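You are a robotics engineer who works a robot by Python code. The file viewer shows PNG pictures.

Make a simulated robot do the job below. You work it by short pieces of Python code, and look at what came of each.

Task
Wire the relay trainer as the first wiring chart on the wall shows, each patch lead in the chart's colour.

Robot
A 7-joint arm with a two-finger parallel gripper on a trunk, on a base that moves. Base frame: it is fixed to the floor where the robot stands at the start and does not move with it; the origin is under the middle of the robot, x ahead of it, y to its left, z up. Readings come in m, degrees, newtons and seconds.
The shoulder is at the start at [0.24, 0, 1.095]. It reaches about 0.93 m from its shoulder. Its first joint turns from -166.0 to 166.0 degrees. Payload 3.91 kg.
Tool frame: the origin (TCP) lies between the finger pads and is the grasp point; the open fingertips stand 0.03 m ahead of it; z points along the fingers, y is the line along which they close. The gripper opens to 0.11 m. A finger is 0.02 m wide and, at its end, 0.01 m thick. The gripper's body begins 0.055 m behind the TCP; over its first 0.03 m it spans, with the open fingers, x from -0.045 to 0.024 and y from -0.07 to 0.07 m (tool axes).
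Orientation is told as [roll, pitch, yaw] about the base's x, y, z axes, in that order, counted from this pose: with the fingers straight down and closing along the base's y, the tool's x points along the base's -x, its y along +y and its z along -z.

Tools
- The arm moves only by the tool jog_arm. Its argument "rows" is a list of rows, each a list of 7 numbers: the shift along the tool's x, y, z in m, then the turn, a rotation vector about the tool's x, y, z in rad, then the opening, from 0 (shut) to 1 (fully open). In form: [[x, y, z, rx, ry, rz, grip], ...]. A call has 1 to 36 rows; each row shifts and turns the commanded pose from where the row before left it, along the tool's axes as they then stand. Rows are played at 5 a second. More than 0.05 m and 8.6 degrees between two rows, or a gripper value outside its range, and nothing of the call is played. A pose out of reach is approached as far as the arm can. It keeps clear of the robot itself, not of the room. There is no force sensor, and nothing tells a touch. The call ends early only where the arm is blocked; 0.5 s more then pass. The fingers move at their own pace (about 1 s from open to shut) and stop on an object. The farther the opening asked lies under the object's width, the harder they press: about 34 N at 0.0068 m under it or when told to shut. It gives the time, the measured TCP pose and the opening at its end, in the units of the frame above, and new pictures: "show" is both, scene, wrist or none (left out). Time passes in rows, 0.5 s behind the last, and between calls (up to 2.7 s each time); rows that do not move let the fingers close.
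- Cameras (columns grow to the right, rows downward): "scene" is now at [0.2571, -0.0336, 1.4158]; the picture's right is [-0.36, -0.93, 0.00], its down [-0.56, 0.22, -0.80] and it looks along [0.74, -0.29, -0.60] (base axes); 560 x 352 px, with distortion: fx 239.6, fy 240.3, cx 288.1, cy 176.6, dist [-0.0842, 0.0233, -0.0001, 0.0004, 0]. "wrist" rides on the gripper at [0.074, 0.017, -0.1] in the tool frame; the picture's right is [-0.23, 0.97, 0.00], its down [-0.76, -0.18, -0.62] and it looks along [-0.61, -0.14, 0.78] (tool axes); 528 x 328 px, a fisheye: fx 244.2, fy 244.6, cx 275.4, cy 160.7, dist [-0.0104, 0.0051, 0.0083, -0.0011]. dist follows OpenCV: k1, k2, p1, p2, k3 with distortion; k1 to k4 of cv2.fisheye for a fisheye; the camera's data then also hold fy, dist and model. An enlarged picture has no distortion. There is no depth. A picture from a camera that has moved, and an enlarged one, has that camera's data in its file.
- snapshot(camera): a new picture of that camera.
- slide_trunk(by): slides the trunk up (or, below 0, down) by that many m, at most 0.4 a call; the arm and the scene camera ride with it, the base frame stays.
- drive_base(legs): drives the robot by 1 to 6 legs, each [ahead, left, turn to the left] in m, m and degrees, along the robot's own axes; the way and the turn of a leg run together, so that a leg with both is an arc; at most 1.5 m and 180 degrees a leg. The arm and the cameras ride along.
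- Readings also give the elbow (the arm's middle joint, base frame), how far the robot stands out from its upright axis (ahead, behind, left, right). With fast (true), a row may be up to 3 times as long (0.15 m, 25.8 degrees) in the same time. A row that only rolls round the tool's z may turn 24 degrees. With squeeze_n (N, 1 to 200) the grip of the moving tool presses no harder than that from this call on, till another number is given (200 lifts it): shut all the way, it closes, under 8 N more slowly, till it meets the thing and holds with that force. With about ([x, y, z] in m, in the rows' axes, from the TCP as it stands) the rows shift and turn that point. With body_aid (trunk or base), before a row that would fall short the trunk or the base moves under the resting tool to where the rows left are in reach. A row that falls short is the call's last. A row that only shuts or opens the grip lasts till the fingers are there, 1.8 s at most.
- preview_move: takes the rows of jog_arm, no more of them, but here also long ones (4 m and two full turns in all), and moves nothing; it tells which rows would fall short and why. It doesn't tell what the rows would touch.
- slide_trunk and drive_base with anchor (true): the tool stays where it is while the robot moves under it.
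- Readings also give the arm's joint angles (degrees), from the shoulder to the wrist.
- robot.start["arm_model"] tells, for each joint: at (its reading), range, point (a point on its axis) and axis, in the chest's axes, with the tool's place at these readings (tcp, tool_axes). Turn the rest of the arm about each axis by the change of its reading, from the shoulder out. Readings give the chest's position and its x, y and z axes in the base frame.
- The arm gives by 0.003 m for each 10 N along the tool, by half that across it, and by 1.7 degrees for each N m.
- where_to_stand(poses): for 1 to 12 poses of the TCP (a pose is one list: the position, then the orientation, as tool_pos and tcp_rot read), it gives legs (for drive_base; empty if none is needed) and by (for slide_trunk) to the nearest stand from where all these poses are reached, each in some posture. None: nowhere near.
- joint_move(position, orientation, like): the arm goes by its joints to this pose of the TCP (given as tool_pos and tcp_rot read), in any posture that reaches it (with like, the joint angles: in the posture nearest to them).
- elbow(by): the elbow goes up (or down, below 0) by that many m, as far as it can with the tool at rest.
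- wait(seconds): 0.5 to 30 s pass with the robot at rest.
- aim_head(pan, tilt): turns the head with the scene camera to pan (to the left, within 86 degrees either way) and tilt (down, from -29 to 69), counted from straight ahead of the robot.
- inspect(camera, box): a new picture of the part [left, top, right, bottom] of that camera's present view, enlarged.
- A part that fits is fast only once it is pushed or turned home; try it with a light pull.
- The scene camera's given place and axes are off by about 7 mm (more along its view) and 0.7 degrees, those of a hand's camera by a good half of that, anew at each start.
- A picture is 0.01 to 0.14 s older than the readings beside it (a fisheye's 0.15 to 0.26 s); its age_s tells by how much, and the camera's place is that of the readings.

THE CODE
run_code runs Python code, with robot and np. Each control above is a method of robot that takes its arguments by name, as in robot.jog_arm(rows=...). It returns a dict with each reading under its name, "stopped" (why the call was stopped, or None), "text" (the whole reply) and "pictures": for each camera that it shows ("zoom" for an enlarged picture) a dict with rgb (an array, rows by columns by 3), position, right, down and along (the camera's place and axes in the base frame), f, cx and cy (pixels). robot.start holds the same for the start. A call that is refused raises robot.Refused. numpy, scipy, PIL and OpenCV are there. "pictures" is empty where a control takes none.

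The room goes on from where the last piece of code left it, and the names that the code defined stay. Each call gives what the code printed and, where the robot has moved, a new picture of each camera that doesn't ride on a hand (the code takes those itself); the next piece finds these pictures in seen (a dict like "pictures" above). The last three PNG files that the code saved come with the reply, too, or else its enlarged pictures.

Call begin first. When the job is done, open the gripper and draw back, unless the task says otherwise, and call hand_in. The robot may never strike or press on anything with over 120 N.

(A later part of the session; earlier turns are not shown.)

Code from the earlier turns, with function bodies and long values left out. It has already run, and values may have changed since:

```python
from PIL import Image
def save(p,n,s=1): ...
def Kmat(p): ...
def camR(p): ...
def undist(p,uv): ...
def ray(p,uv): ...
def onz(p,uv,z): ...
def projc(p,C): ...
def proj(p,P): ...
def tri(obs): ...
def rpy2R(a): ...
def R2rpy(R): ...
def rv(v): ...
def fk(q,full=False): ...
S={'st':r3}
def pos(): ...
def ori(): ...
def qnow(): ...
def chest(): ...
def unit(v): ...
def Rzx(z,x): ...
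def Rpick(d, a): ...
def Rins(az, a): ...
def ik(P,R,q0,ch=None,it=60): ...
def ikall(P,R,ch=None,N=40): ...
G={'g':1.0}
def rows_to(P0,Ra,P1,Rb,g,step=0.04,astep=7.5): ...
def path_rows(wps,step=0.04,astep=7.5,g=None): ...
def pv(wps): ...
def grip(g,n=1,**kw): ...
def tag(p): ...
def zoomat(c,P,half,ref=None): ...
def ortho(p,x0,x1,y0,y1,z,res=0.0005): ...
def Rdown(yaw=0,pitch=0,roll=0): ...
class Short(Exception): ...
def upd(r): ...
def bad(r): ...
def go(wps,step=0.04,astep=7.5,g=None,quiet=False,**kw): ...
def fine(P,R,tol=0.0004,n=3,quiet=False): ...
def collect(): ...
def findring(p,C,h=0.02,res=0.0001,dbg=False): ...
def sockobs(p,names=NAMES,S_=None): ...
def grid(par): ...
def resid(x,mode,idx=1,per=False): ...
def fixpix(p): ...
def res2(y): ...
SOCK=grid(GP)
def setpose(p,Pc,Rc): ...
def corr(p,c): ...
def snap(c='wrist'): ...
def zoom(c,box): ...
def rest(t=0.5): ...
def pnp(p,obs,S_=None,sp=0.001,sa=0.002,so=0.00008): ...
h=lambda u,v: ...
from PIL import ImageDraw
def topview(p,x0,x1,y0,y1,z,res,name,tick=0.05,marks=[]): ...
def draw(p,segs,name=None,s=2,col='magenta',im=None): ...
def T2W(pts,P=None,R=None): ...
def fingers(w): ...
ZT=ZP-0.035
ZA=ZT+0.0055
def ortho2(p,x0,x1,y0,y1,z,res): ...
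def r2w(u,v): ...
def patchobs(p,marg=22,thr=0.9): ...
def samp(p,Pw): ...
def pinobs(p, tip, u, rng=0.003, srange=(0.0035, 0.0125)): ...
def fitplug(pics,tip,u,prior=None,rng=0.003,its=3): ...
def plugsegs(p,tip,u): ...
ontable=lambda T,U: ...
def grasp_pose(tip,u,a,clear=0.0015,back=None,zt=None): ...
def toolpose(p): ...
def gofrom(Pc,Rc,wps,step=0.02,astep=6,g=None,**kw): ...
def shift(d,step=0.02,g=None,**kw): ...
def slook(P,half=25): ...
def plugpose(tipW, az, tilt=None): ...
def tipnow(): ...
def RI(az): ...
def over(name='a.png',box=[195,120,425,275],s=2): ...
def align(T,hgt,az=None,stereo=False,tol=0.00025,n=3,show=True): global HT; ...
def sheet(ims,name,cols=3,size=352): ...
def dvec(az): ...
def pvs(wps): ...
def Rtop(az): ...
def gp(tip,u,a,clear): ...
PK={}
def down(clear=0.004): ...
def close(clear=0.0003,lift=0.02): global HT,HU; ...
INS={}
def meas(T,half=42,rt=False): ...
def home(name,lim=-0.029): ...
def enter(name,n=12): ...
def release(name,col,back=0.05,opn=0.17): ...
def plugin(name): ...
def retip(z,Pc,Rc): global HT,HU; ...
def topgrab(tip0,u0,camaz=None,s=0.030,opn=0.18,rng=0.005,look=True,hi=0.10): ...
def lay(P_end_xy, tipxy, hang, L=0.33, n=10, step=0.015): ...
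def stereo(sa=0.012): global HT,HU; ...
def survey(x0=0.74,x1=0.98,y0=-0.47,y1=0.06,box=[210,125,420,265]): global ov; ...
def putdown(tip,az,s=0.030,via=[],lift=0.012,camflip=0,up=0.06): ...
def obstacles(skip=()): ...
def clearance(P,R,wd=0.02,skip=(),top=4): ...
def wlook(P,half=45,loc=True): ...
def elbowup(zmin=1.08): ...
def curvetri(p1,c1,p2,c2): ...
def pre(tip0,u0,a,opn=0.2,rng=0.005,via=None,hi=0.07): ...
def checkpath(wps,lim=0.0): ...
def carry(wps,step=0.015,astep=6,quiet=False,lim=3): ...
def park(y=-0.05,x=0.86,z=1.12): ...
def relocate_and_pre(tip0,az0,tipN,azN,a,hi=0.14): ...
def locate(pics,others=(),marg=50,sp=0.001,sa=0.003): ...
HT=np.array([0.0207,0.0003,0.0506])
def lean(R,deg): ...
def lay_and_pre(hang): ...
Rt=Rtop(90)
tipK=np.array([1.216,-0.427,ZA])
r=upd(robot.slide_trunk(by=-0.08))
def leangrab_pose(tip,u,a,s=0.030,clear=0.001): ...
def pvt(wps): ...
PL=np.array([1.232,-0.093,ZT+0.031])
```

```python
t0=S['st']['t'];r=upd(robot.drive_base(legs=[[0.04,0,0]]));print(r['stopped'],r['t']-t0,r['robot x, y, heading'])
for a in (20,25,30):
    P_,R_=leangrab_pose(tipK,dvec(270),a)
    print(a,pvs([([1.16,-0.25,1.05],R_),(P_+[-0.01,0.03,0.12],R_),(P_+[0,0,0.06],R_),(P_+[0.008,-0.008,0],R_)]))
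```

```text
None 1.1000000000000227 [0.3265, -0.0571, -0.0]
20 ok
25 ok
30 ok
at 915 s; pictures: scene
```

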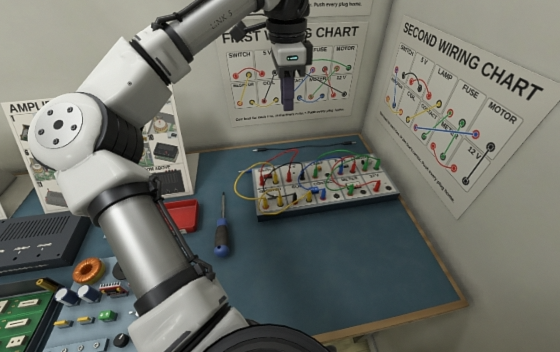

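```python
LA=25
P_,R_=leangrab_pose(tipK,dvec(270),LA)
go([([1.16,-0.25,1.05],R_),(P_+[-0.01,0.03,0.12],R_)],g=0.18)
go([(P_+[0,0,0.04],R_,0.015)])
w,z=wlook(tipK-dvec(270)*0.02,50);Pc,Rc=toolpose(w)
tip,u,rs,ob=fitplug([z],tipK,dvec(270),ontable,rng=0.006);print(tip,u,ob[0]['sc'],w['n'],Pc-pos())
draw(z,plugsegs(z,tip,u)).save('a.png');save(w,'b.png',2)
```

```text
at [ 1.2045 -0.3588  0.9546] err mm [-1.5  0.6 -0.4] deg [-0.2  0.  -0.3] w 0.0198 q [  -5   96   76   48 -103  -87   46] elb [ 0.92 -0.06  1.06]
at [ 1.2168 -0.3895  0.8769] err mm [ 0.8 -0.1  1.9] deg [-0.1 -0.   0.3] w 0.0198 q [  0  90  77  43 -99 -81  48] elb [ 0.93 -0.09  1.02]
[ 1.2152 -0.4281  0.8081] [-0.06   -0.9982  0.    ] 6.5206656 7 [-0.0009 -0.0015  0.0004]
at 920 s; pictures: scene, a.png, b.png
```

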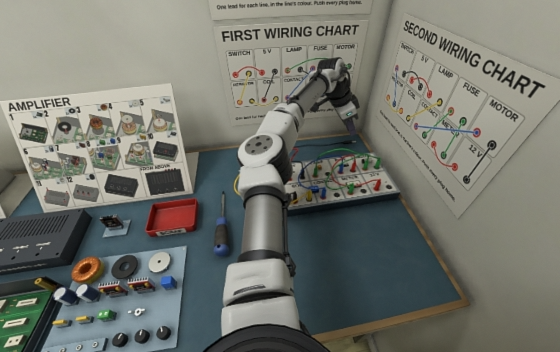

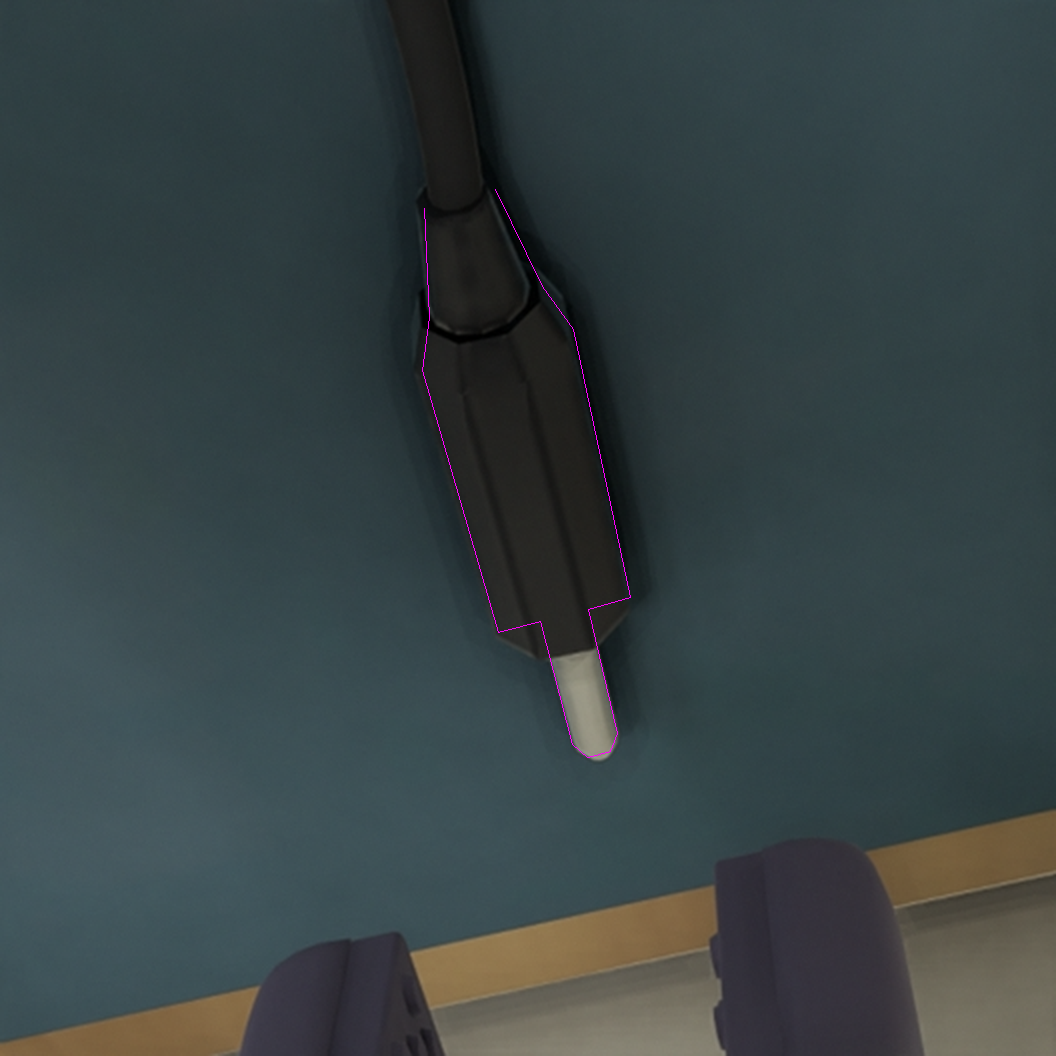

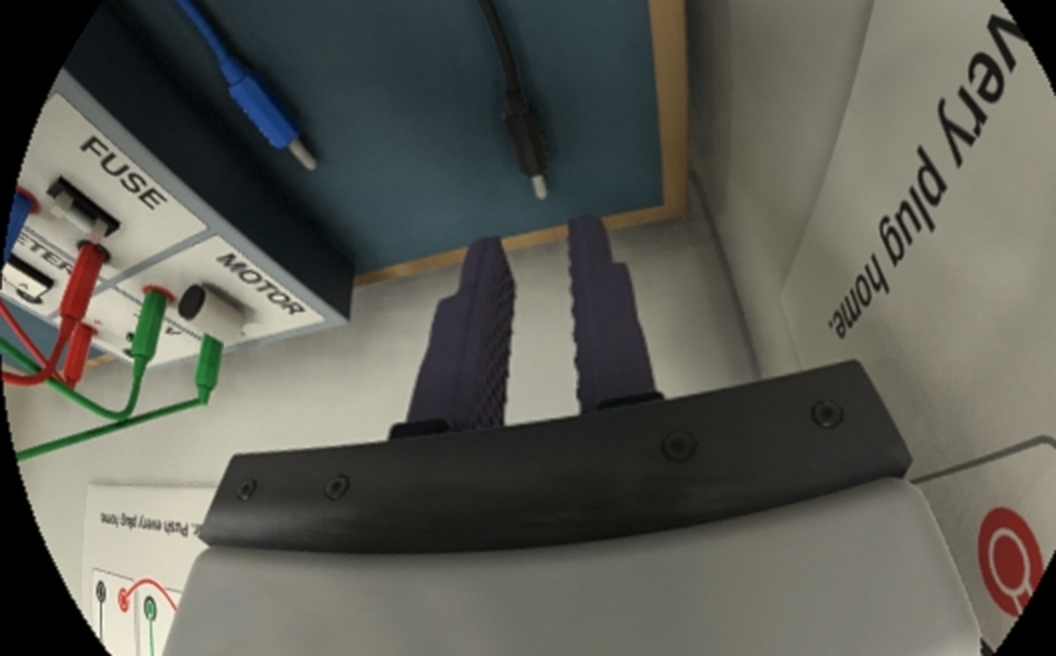

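```python
P_,R_=leangrab_pose(tip,u,LA,clear=0.0008)
G['g']=0.2
gofrom(Pc,Rc,[(P_+[0,0,0.014],R_,0.008)])
w,z=wlook(tip-u*0.02,50);Pc,Rc=toolpose(w)
tip2,u2,rs,ob=fitplug([z],tip,u,ontable,rng=0.004);print(tip2,u2,ob[0]['sc'],w['n'],Pc-pos())
i1=draw(z,plugsegs(z,tip2,u2))
P_,R_=leangrab_pose(tip2,u2,LA,clear=0.0008)
gofrom(Pc,Rc,[(P_,R_,0.004)])
grip(0.125);wd=grip(0.0,2)
w,z=wlook(tip2-u2*0.02,50);sheet([i1,draw(z,plugsegs(z,tip2,u2))],'a.png',2,600);print(pos(),P_)
```

```text
[ 1.2151 -0.4278  0.8081] [-0.06   -0.9982  0.    ] 6.953557 4 [-0.0005 -0.0008  0.0004]
grip 0.0137
grip 0.0095
[ 1.2209 -0.3886  0.8357] [ 1.2174 -0.3903  0.8348]
at 925 s; pictures: scene, a.png
```

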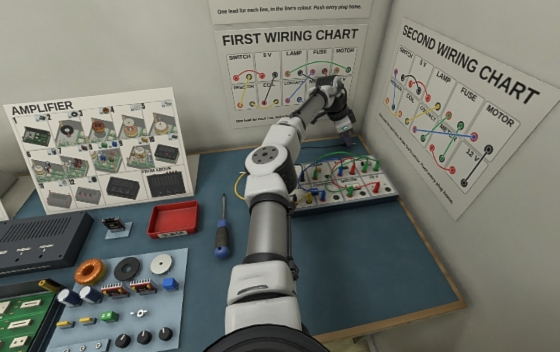

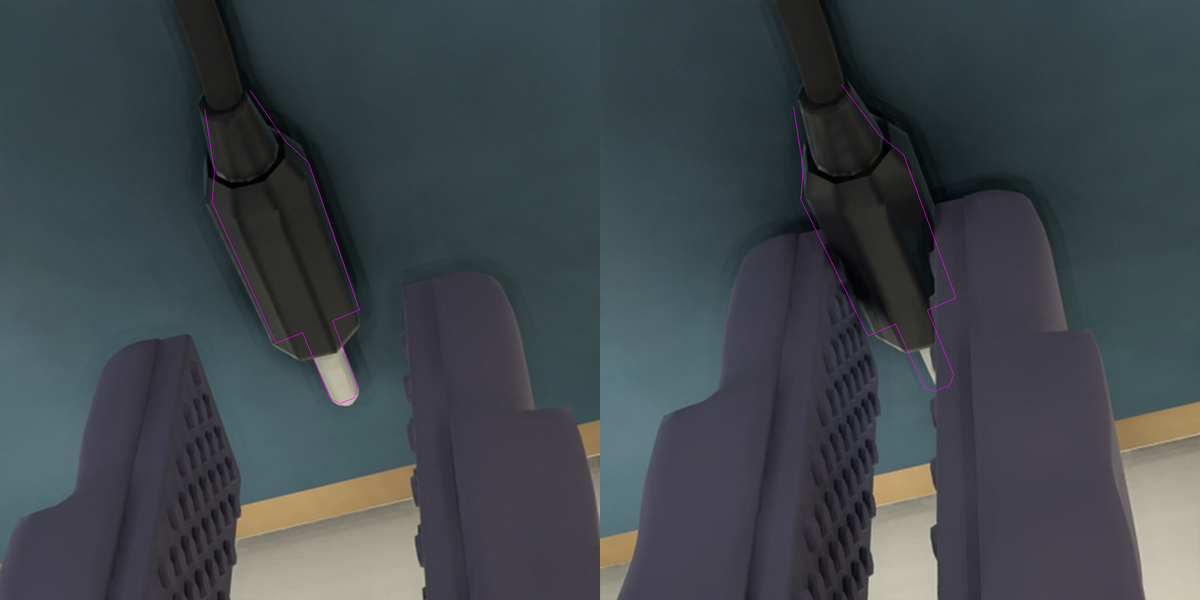

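```python
RK=ori().copy();PK0=pos().copy()
shift([0,0,0.03],0.008)
go([([1.205,-0.27,0.98],Rins(90,10))],step=0.02)
r=upd(robot.slide_trunk(by=0.08));print(pos(),r['chest position'])
wps=[([1.2,-0.20,1.15],lean(Rt,30)),([1.2,-0.19,1.22],lean(Rt,42)),([1.2,-0.18,1.335],lean(Rt,55))]
print(pvs(wps),[clearance(np.array(p),R_,top=1) for p,R_ in wps])
```

```text
at [ 1.2059 -0.2702  0.9815] err mm [ 0.9 -0.2  1.5] deg [-0.3  0.4  0.1] w 0.0095 q [ -9  99  77  50 -97 -99  47] elb [ 0.92 -0.03  1.09]
[ 1.2056 -0.2718  1.0605] [0.4673, -0.0577, 1.098]
ok [[(72.4, 'backwall', 'fingerA')], [(69.7, 'backwall', 'fingerA')], [(68.8, 'backwall', 'fingerA')]]
at 930 s; pictures: scene
```

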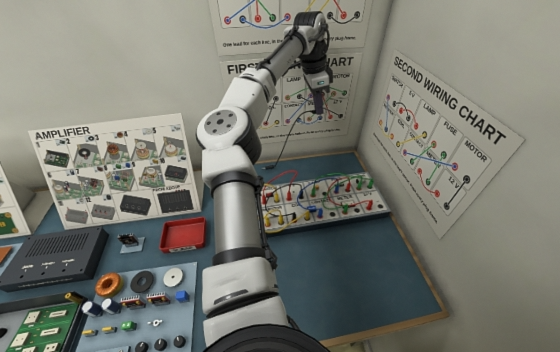

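```python
go(wps,step=0.015);rest(2)
r=upd(robot.drive_base(legs=[[-0.152,0,0]]));print(r['stopped'],r['robot x, y, heading'],pos());rest(2)
ov=over('b.png',[180,0,400,200])
```

```text
at [ 1.2009 -0.1787  1.3358] err mm [0.9 1.3 0.8] deg [-0.2 -0.2  0. ] w 0.0095 q [-28 111  58  81 -61 -90  41] elb [0.87 0.07 1.25]
None [0.1748, -0.0608, 0.3] [ 1.0443 -0.1797  1.3353]
at 942 s; pictures: scene, b.png
```

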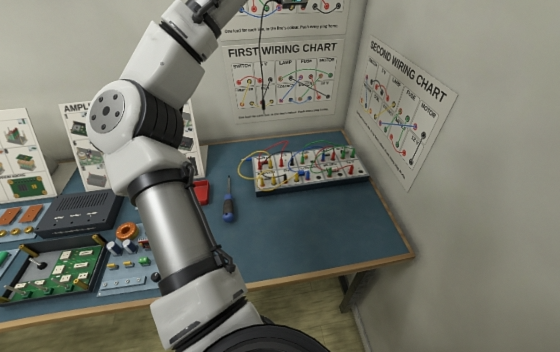

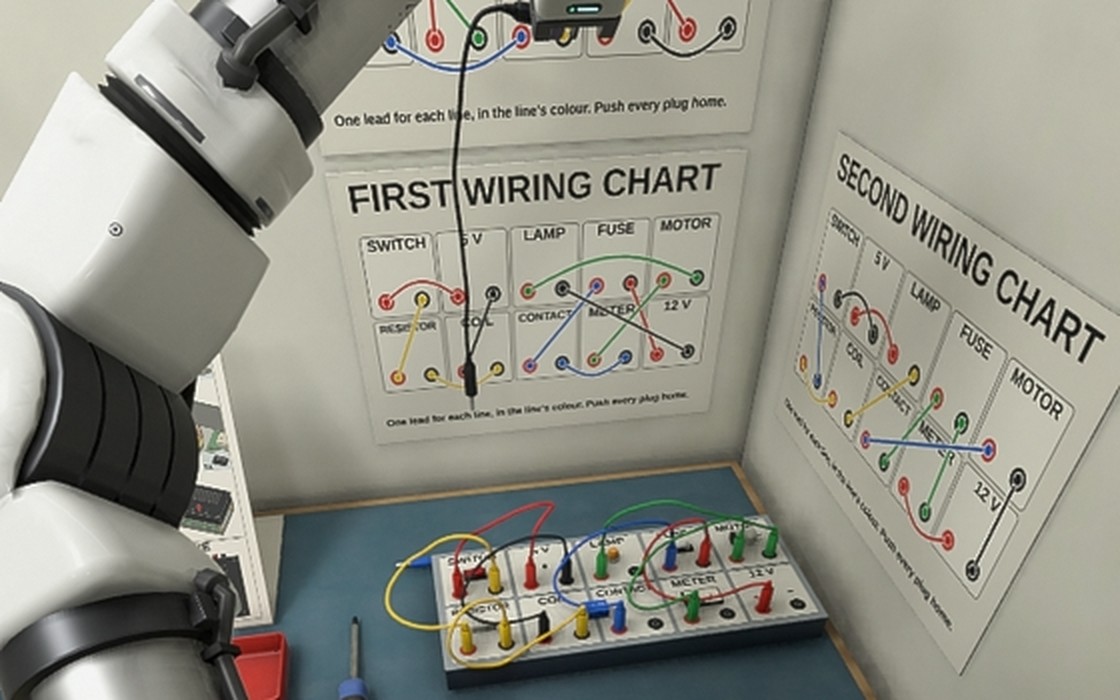

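```python
def lay2(P_end_xy,tipxy,hang,zend,n=10,step=0.015):
    P0=np.r_[np.array(tipxy)-hang[:2],ZT-hang[2]+0.02];go([(np.r_[P0[:2],pos()[2]],None),(P0,None)],step=0.012,quiet=True);rest(1)
    d=np.array(P_end_xy)-P0[:2];H=P0[2]-0.02-zend;wps=[]
    for f in np.linspace(0,1,n+1):
        th=f*np.pi/2;zf=0.55*np.cos(th)+0.45*(1-f);xf=0.55*np.sin(th)+0.45*f
        wps.append((np.r_[P0[:2]+d*xf,zend+H*zf],None))
    go(wps,step=step)
RL=Rins(88,25)
wps=[([0.87,-0.16,1.32],lean(Rt,25)),([0.83,-0.15,1.19],RL)]
print(pvs(wps+[([0.745,-0.15,1.19],RL),([0.745,-0.15,1.14],RL),([0.82,-0.3,1.0],RL),([0.86,-0.387,0.838],RL)]))
go(wps,step=0.012);rest(1);ov=over('b.png',[200,30,420,260])
```

```text
ok
at [ 0.8313 -0.1496  1.1904] err mm [1.3 0.4 0.4] deg [-0.2  0.1 -0.1] w 0.0095 q [ -48   99   54  103 -121 -100   25] elb [0.66 0.19 1.17]
at 951 s; pictures: scene, b.png
```

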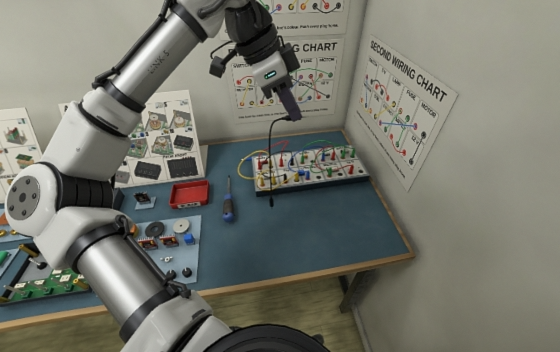

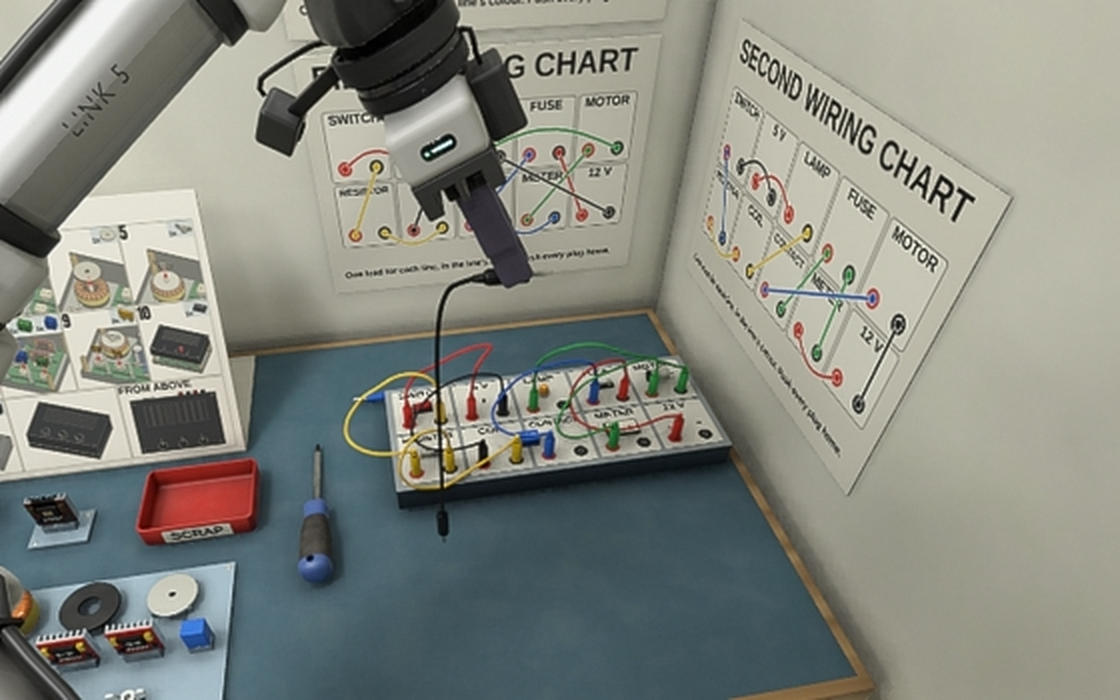

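```python
hang=np.array([0.005,0.052,-0.319])
print(pvs([([0.715,-0.185,1.19],RL),([0.715,-0.185,1.14],RL),([0.80,-0.3,1.0],RL),([0.86,-0.387,0.838],RL)]))
lay2([0.86,-0.387],[0.72,-0.133],hang,PK0[2]+0.005)
shift([0,0,PK0[2]+0.0005-pos()[2]],0.003)
grip(0.17,2);shift([0,0,0.055],0.015)
w,z=wlook(np.array([0.86,-0.405,ZA]),50)
tipR,uR,rs,ob=fitplug([z],np.array([0.858,-0.425,ZA]),dvec(269),ontable,rng=0.008);print(tipR,uR,ob[0]['sc'])
draw(z,plugsegs(z,tipR,uR),'a.png',s=1);ov=over('b.png',[210,125,420,285])
```

```text
ok
at [ 0.86   -0.3863  0.8417] err mm [0.  0.7 1. ] deg [ 0.1 -0.4  0.1] w 0.0095 q [-22  80  93 100 -86 -65  16] elb [0.75 0.04 1.04]
grip 0.0186
[ 0.8598 -0.4242  0.8081] [-0.0579 -0.9983  0.    ] 6.0678387
at 967 s; pictures: scene, a.png, b.png
```

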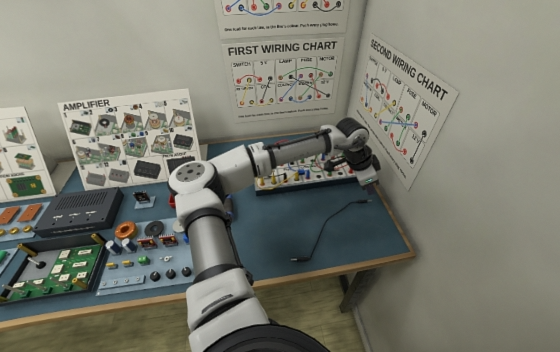

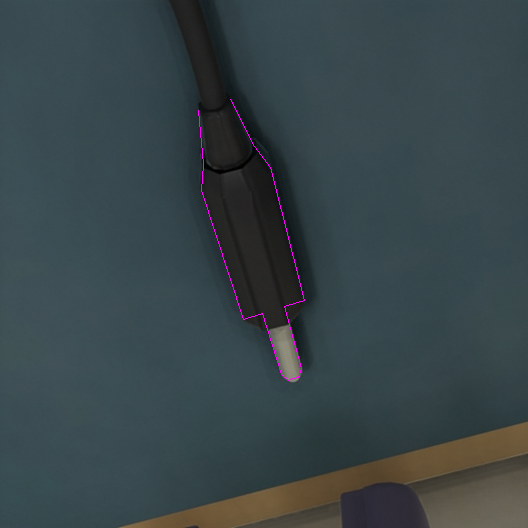

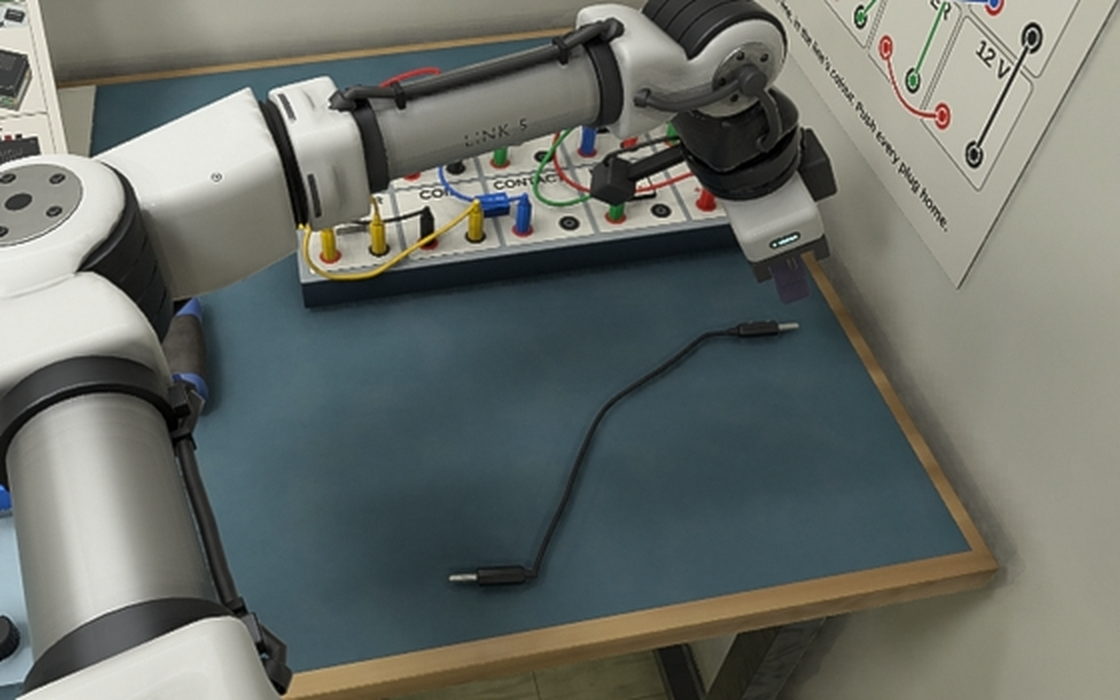

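```python
go([([0.86,-0.3,0.98],Rtop(120)),([0.86,-0.3,0.98],Rtop(200))],quiet=True)
print(clearance(*gp(tipR,uR,35,0)))
pre(tipR,uR,35,opn=0.19,via=[([0.86,-0.32,0.96],Rpick(dvec(255),55))]);down()
sheet([PK['im'],PK['im2']],'a.png',2,600)
```

```text
[(16.5, 'trainer', 'body'), (31.2, 'B3', 'wrist'), (33.3, 'B6', 'body'), (35.9, 'B4', 'wrist')]
at [ 0.863  -0.3727  0.8549] err mm [ 0.2 -0.3 -1.1] deg [ 0.1  0.2 -0. ] w 0.0207 q [ -35   80   99  104 -112  -36 -138] elb [0.72 0.12 1.02]
plug [ 0.8598 -0.4242  0.8081] az -93.3 score 7.3
plug moved mm [0.  0.1 0. ] az -93.3 score 6.5 corner mm cam 3.8 tcp 2.1 in tool [0.0105 0.0015 0.0563] [0.5749 0.0075 0.8182]
at 978 s; pictures: scene, a.png
```

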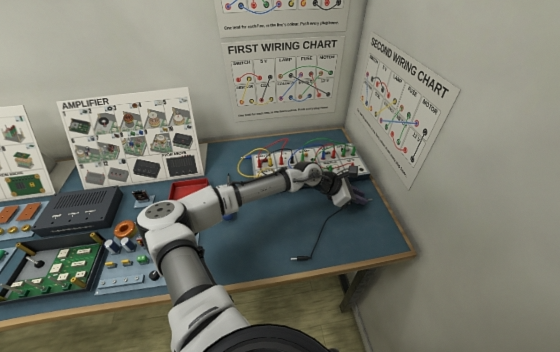

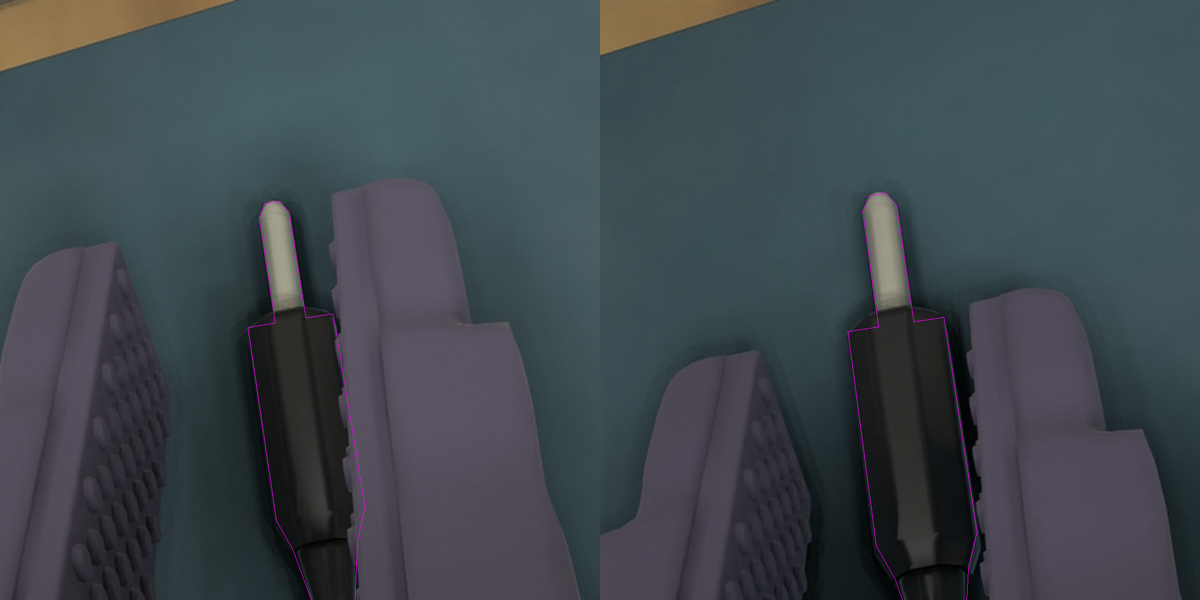

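```python
close();stereo()
sheet([PK['im3'],PK['im4'],PK['im5']],'c.png',3,400)
T=SOCK['T5']
for az in (165,172,180,188,195):
    print(az,clearance(*plugpose(T-[0,0,0.017],az)))
carry([([0.86,-0.36,0.90],None),([0.88,-0.30,0.93],RI(180)),(T+[-0.10,0.0,0.065],None)])
w,z=wlook(T+[-0.02,0,0.03],half=75);WA=z
draw(z,[[T]]).save('a.png');save(w,'b.png',2)
```

```text
grip 0.0139
grip 0.0099
held (bench) [ 0.0134 -0.0003  0.0536] [ 0.5747 -0.0013  0.8184] angle 35.1
held (stereo) [ 0.0134 -0.0002  0.0534] [ 0.5747 -0.0015  0.8184] max res 0.4 scores [6.1, 4.4] patches 40 used
165 [(3.8, 'trainer', 'fingerB'), (4.3, 'T4', 'fA2'), (6.8, 'lamp', 'fingerA'), (10.9, 'T6', 'fingerB')]
172 [(4.0, 'trainer', 'fingerA'), (6.3, 'T4', 'fA2'), (8.6, 'lamp', 'fingerA'), (11.2, 'T6', 'fingerB')]
180 [(3.8, 'trainer', 'fingerB'), (8.3, 'T4', 'fA2'), (8.8, 'T6', 'fB2'), (11.2, 'lamp', 'fingerA')]
188 [(4.0, 'trainer', 'fingerB'), (6.9, 'T6', 'fB2'), (10.6, 'T4', 'fA2'), (12.6, 'lamp', 'fingerA')]
195 [(3.8, 'trainer', 'fingerB'), (4.9, 'T6', 'fB2'), (10.7, 'T4', 'fingerA'), (13.9, 'lamp', 'fingerA')]
path clearance (33.1, 'trainer', 'body', array([ 0.861, -0.412,  0.839]))
tip [ 0.9487 -0.2695  0.9022] w 0.0099 q [-28 105  96 113 -66 -76 -91] elb [0.73 0.08 1.19]
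at 990 s; pictures: scene, c.png, a.png, b.png
```

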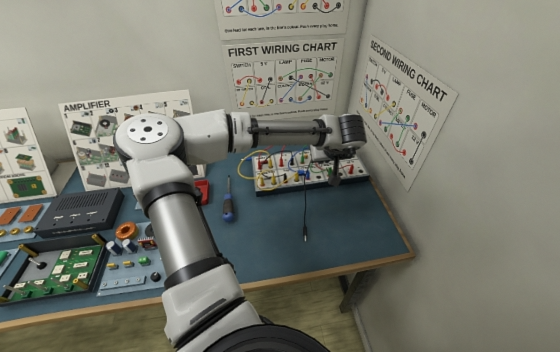

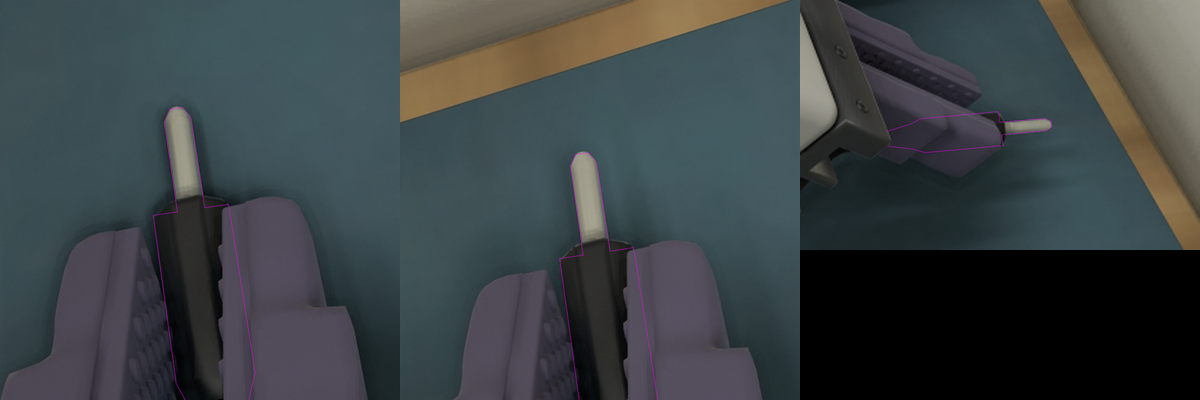

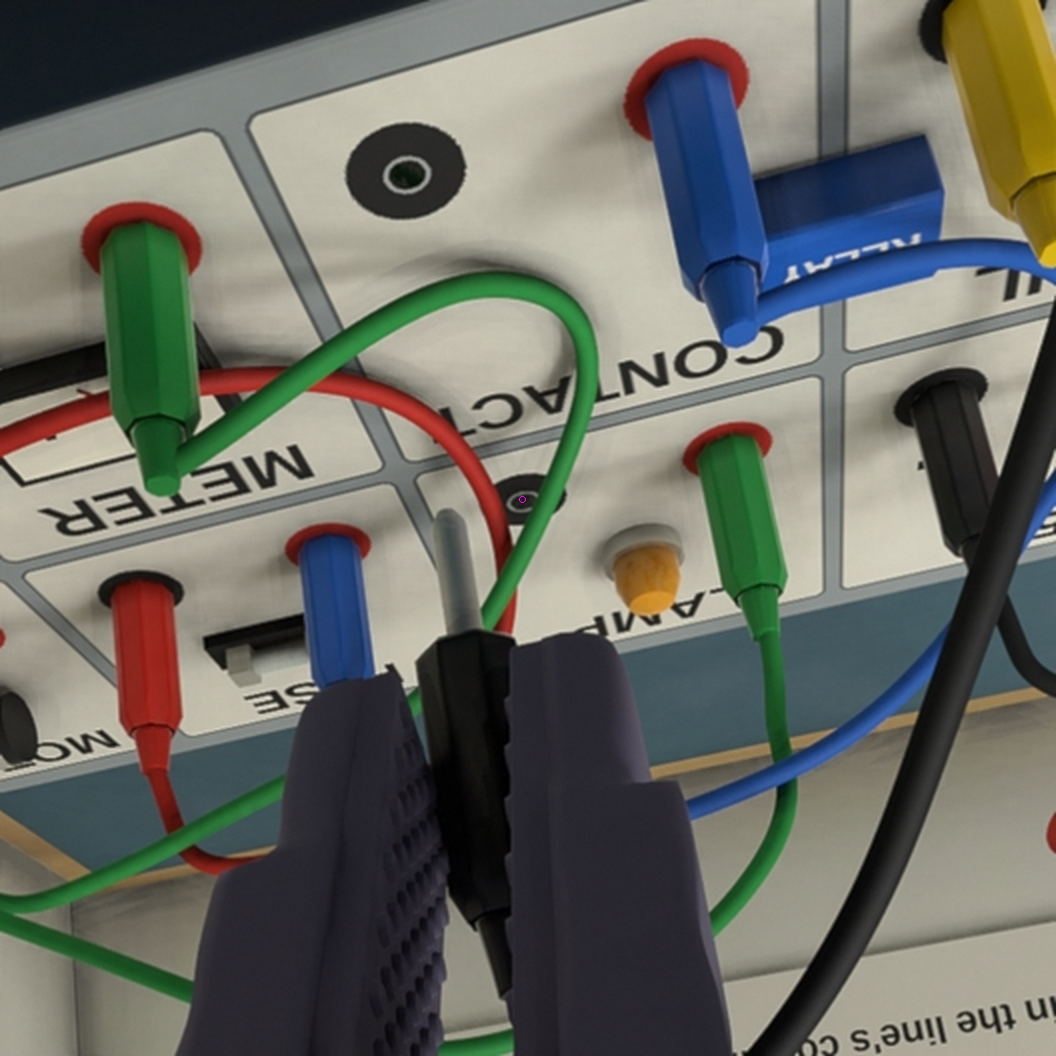

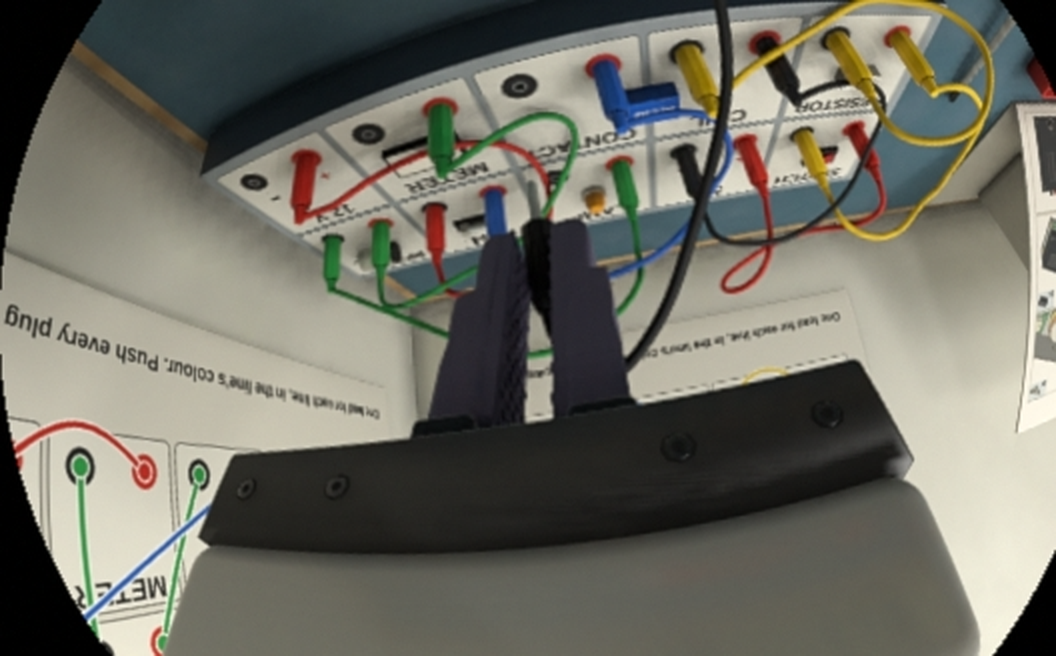

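```python
views=[WA]
for dy,dz in ((0.035,0.085),(-0.05,0.085)):
    carry([(T+[-0.11,dy,dz],None)],quiet=True)
    w,z=wlook(T+[-0.02,0,0.035],half=75);views.append(z)
sheet([draw(v,[[T]]) for v in views[1:]],'a.png',2,700)
ov=over('b.png',[270,130,370,200])
```

```text
path clearance (66.2, 'B4', 'fingerA', array([ 0.943, -0.252,  0.912]))
path clearance (77.4, 'B4', 'fingerA', array([ 0.937, -0.254,  0.922]))
at 994 s; pictures: scene, a.png, b.png
```

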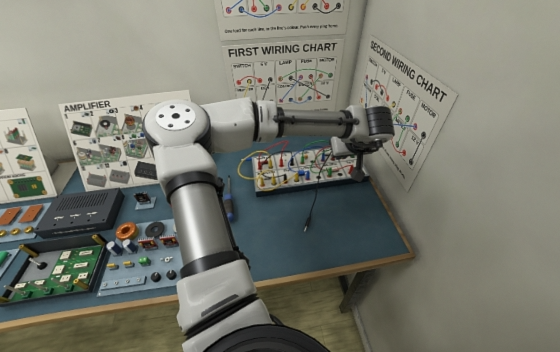

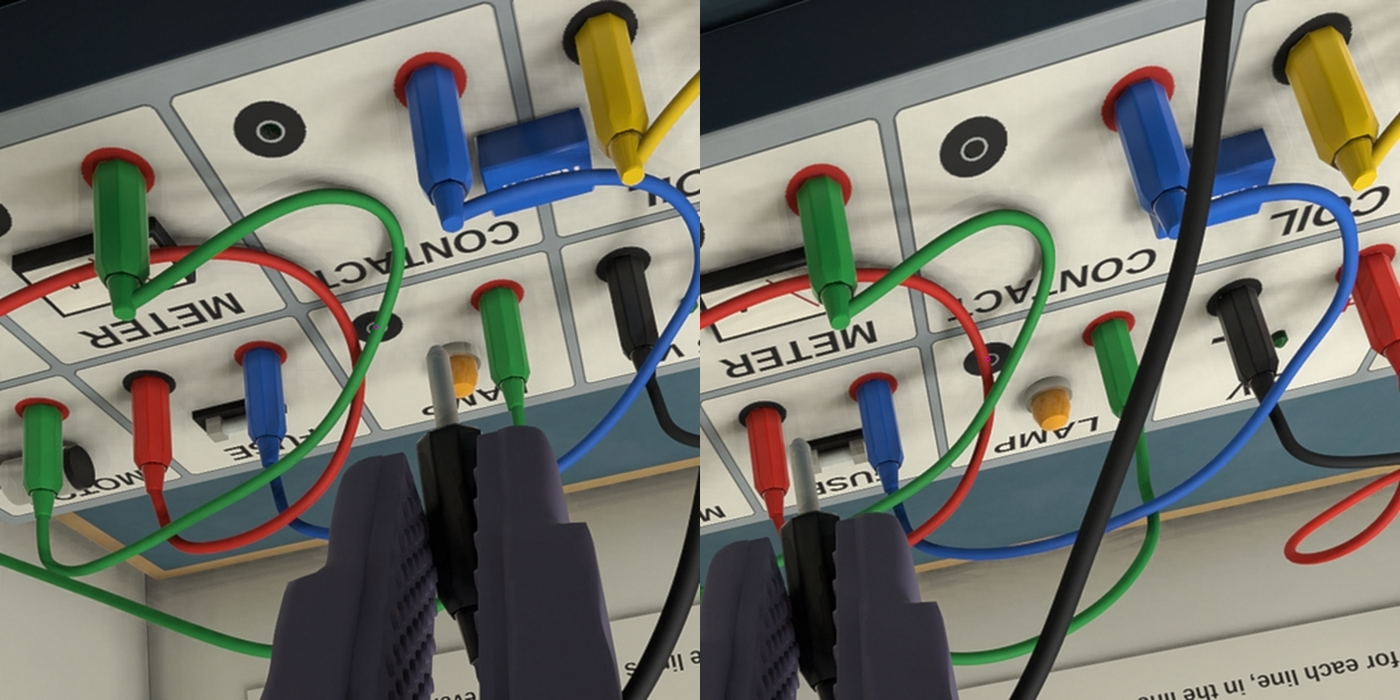

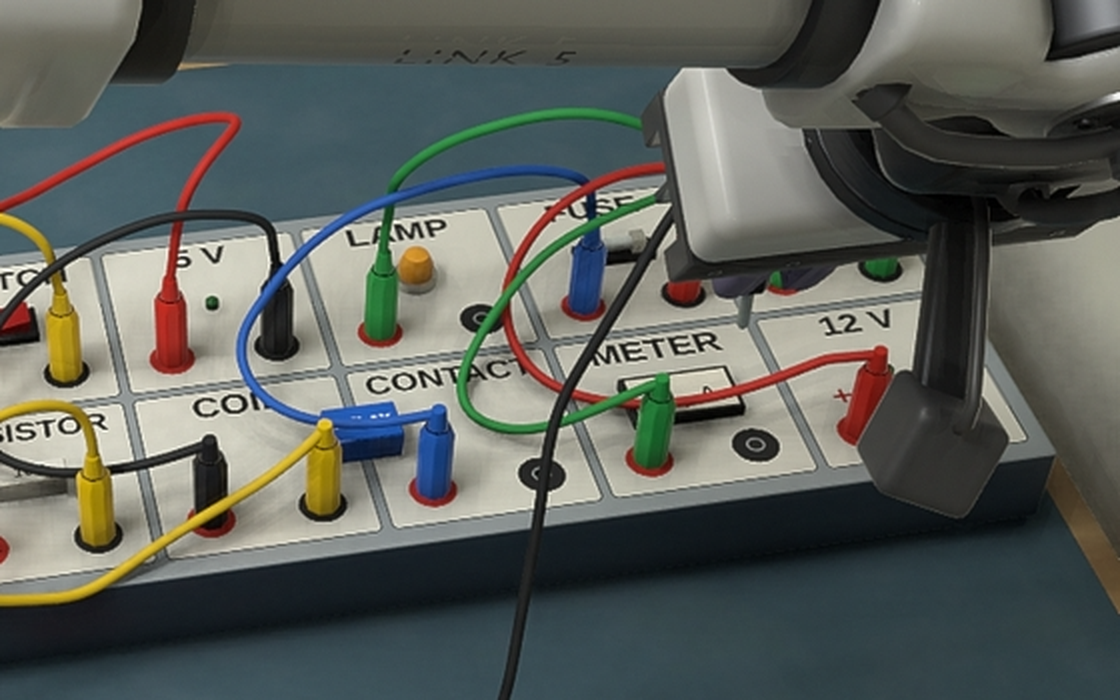

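```python
import cv2
def cmask(p,col):
    hsv=cv2.cvtColor(np.ascontiguousarray(p['rgb']),cv2.COLOR_RGB2HSV).astype(int);H_,S_,V_=hsv[...,0],hsv[...,1],hsv[...,2]
    m={'green':(H_>50)&(H_<80)&(S_>110)&(V_>40),'red':((H_<8)|(H_>172))&(S_>140)&(V_>50),'blue':(H_>103)&(H_<118)&(S_>160)&(V_>60)}[col]
    occ=(V_<45)|((H_>118)&(H_<165))|((S_>140)&~m&(V_>60))
    return m,occ
def carve(vs,col,lo,hi,res=0.001,need=3):
    g=np.stack(np.meshgrid(*[np.arange(a,b,res) for a,b in zip(lo,hi)],indexing='ij'),-1).reshape(-1,3)
    cnt=np.zeros(len(g),int)
    for p in vs:
        m,occ=cmask(p,col);uv=np.round(proj(p,g)).astype(int);Hh,Ww=m.shape
        ins=(uv[:,0]>=0)&(uv[:,0]<Ww)&(uv[:,1]>=0)&(uv[:,1]<Hh);uu_=np.clip(uv[:,0],0,Ww-1);vv_=np.clip(uv[:,1],0,Hh-1)
        hit=ins&m[vv_,uu_];okk=hit|~ins|occ[vv_,uu_]
        g=g[okk];cnt=cnt[okk]+hit[okk]
    return g[cnt>=need]
CV={c:carve(views+[ov],c,T+[-0.09,-0.07,0.002],T+[0.04,0.08,0.12],need=3)-T for c in ('green','red','blue')}
im=Image.new('RGB',(1200,620),'white');d=ImageDraw.Draw(im)
for k in range(-12,13):
    d.line([(330-k*40,0),(330-k*40,620)] if 0<=330-k*40<620 else [(0,0),(0,0)],fill=(220,220,220) if k else 'black');d.line([(0,200-k*40),(620,200-k*40)],fill=(220,220,220) if k else 'black')
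    if 1020+k*40>640: d.line([(1020+k*40,0),(1020+k*40,620)],fill=(220,220,220) if k else 'black')
    d.line([(640,580-k*40),(1200,580-k*40)],fill=(220,220,220) if k else 'black')
for c,q in CV.items():
    for x,y,zz in q: d.point([(330-y*4000,200-x*4000),(1020+x*4000,580-zz*4000)],fill=c);d.rectangle([329-y*4000,199-x*4000,331-y*4000,201-x*4000],fill=c);d.rectangle([1019+x*4000,579-zz*4000,1021+x*4000,581-zz*4000],fill=c)
im.save('a.png')
for c,q in CV.items():
    print(c)
    for y in np.arange(-0.04,0.041,0.01):
        s=q[np.abs(q[:,1]-y)<0.0015]
        if len(s):
            from scipy.cluster.hierarchy import fclusterdata
            lab=fclusterdata(s,0.004,criterion='distance') if len(s)>1 else np.array([1])
            print('  y',round(y*1000),[tuple((s[lab==l].mean(0)[[0,2]]*1000).round().astype(int).tolist())+(int((lab==l).sum()),) for l in set(lab) if (lab==l).sum()>8])
```

```text
green
  y -40 [(-4, 45, 122), (-48, 3, 25), (-77, 18, 1989)]
  y -30 [(-8, 43, 113), (-77, 30, 266)]
  y -20 [(-20, 105, 81), (-76, 24, 226), (-10, 39, 90)]
  y -10 [(-71, 16, 233), (-13, 32, 75)]
  y 0 [(-73, 15, 239), (-19, 22, 122)]
  y 10 [(-12, 96, 43), (-62, 7, 131), (-26, 12, 123)]
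  y 20 [(-8, 89, 60)]
  y 30 [(-4, 79, 111)]
  y 40 [(-4, 19, 2470)]
red
  y -40 [(-10, 5, 37), (-56, 5, 36), (-89, 4, 30)]
  y -30 [(-74, 22, 70), (-2, 56, 94), (-5, 3, 23)]
  y -20 [(-52, 8, 148), (-4, 50, 115)]
  y -10 [(-37, 6, 189), (-8, 38, 121)]
  y 0 [(-33, 23, 92)]
  y 30 [(-85, 4, 23)]
  y 40 [(-89, 3, 22), (-11, 4, 29)]
blue
  y -40 [(5, 14, 1866)]
  y -30 [(2, 60, 70), (-15, 13, 23)]
  y -20 []
  y 30 [(-3, 65, 63)]
  y 40 [(-80, 19, 1535), (-4, 63, 75)]
at 994 s; pictures: a.png
```

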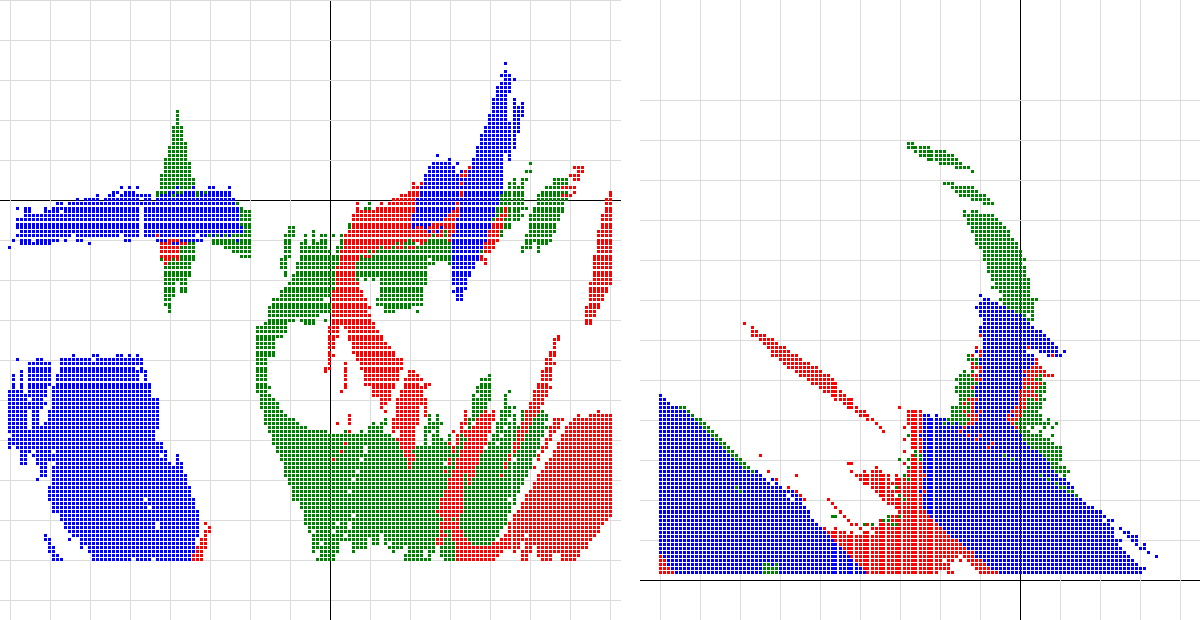

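```python
carry([(T+[-0.085,0.003,0.05],RI(182)),(T+[-0.055,0.005,0.034],None,0.012),(T+[0.011,0.003,0.032],None,0.008)])
w,z=wlook(T+[0,0,0.025],half=65);i1=draw(z,[[T]])
carry([(T+[0.011,0.001,0.012],None,0.006)])
w,z=wlook(T+[0,0,0.015],half=65);i2=draw(z,[[T]])
sheet([i1,i2],'a.png',2,700);save(w,'b.png',2)
```

```text
path clearance (22.4, 'T4', 'fingerA', array([ 1.058, -0.267,  0.87 ]))
tip [ 1.0592 -0.2686  0.8686] w 0.0099 q [-21  99 101  91 -64 -69 -79] elb [0.75 0.04 1.15]
path clearance (16.6, 'T4', 'fingerA', array([ 1.058, -0.269,  0.85 ]))
tip [ 1.0586 -0.2676  0.8507] w 0.0099 q [-21  98 102  91 -62 -68 -80] elb [0.76 0.04 1.14]
at 1000 s; pictures: scene, a.png, b.png
```

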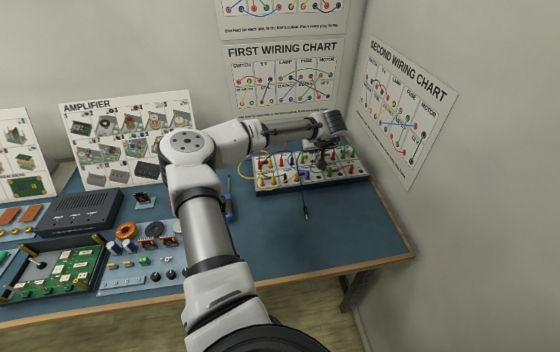

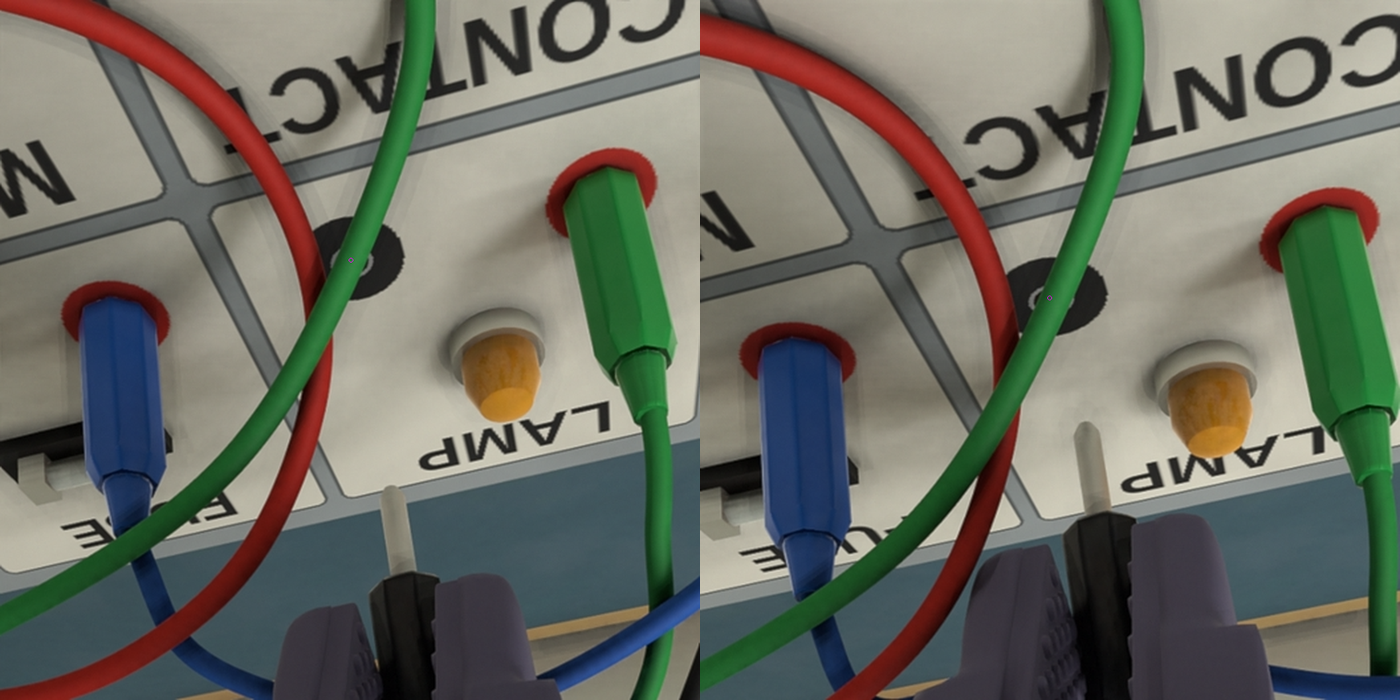

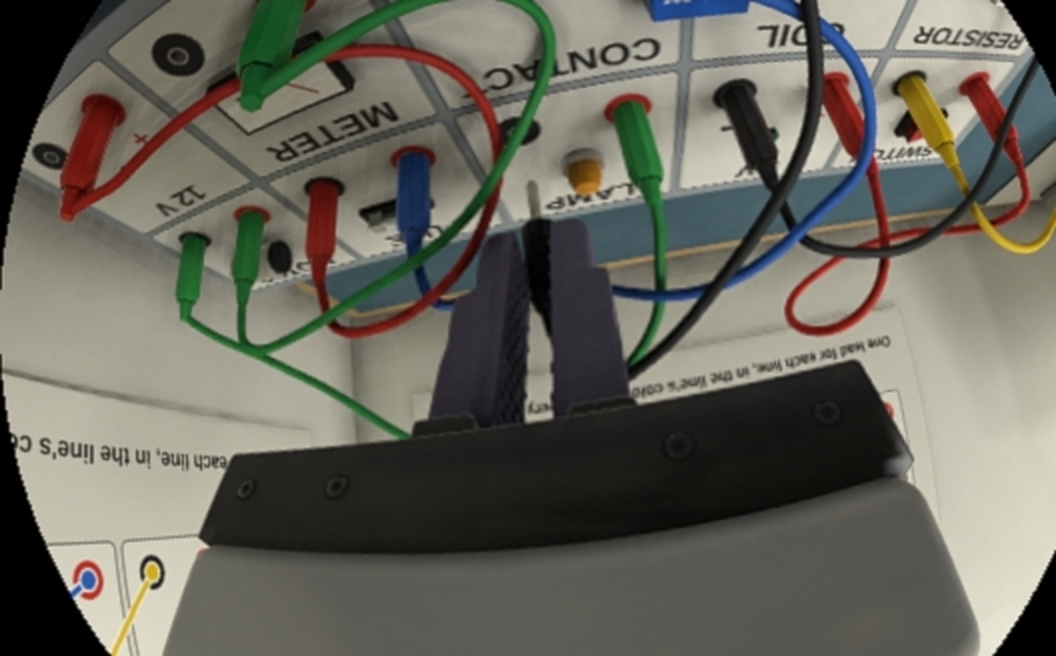

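```python
e,uu,Pc,Rc,n_=meas(T,rt=True);print(e,n_);i1=INS['im']
gofrom(Pc,Rc,[(T+[0.011,0,0.006]-Rc@HT,Rc),(T+[0,0,0.006]-Rc@HT,Rc)],step=0.004)
e,uu,Pc,Rc,n_=meas(T,half=55);print(e,uu,n_)
sheet([i1,INS['im']],'a.png',2,700)
```

```text
retip side -0.05 along (unused) 0.09 score 7.0 used
[0.0114 0.001  0.0136] 22
[ 0.001  -0.0001  0.0055] [ 0.    -0.005 -1.   ] 35
at 1002 s; pictures: scene, a.png
```

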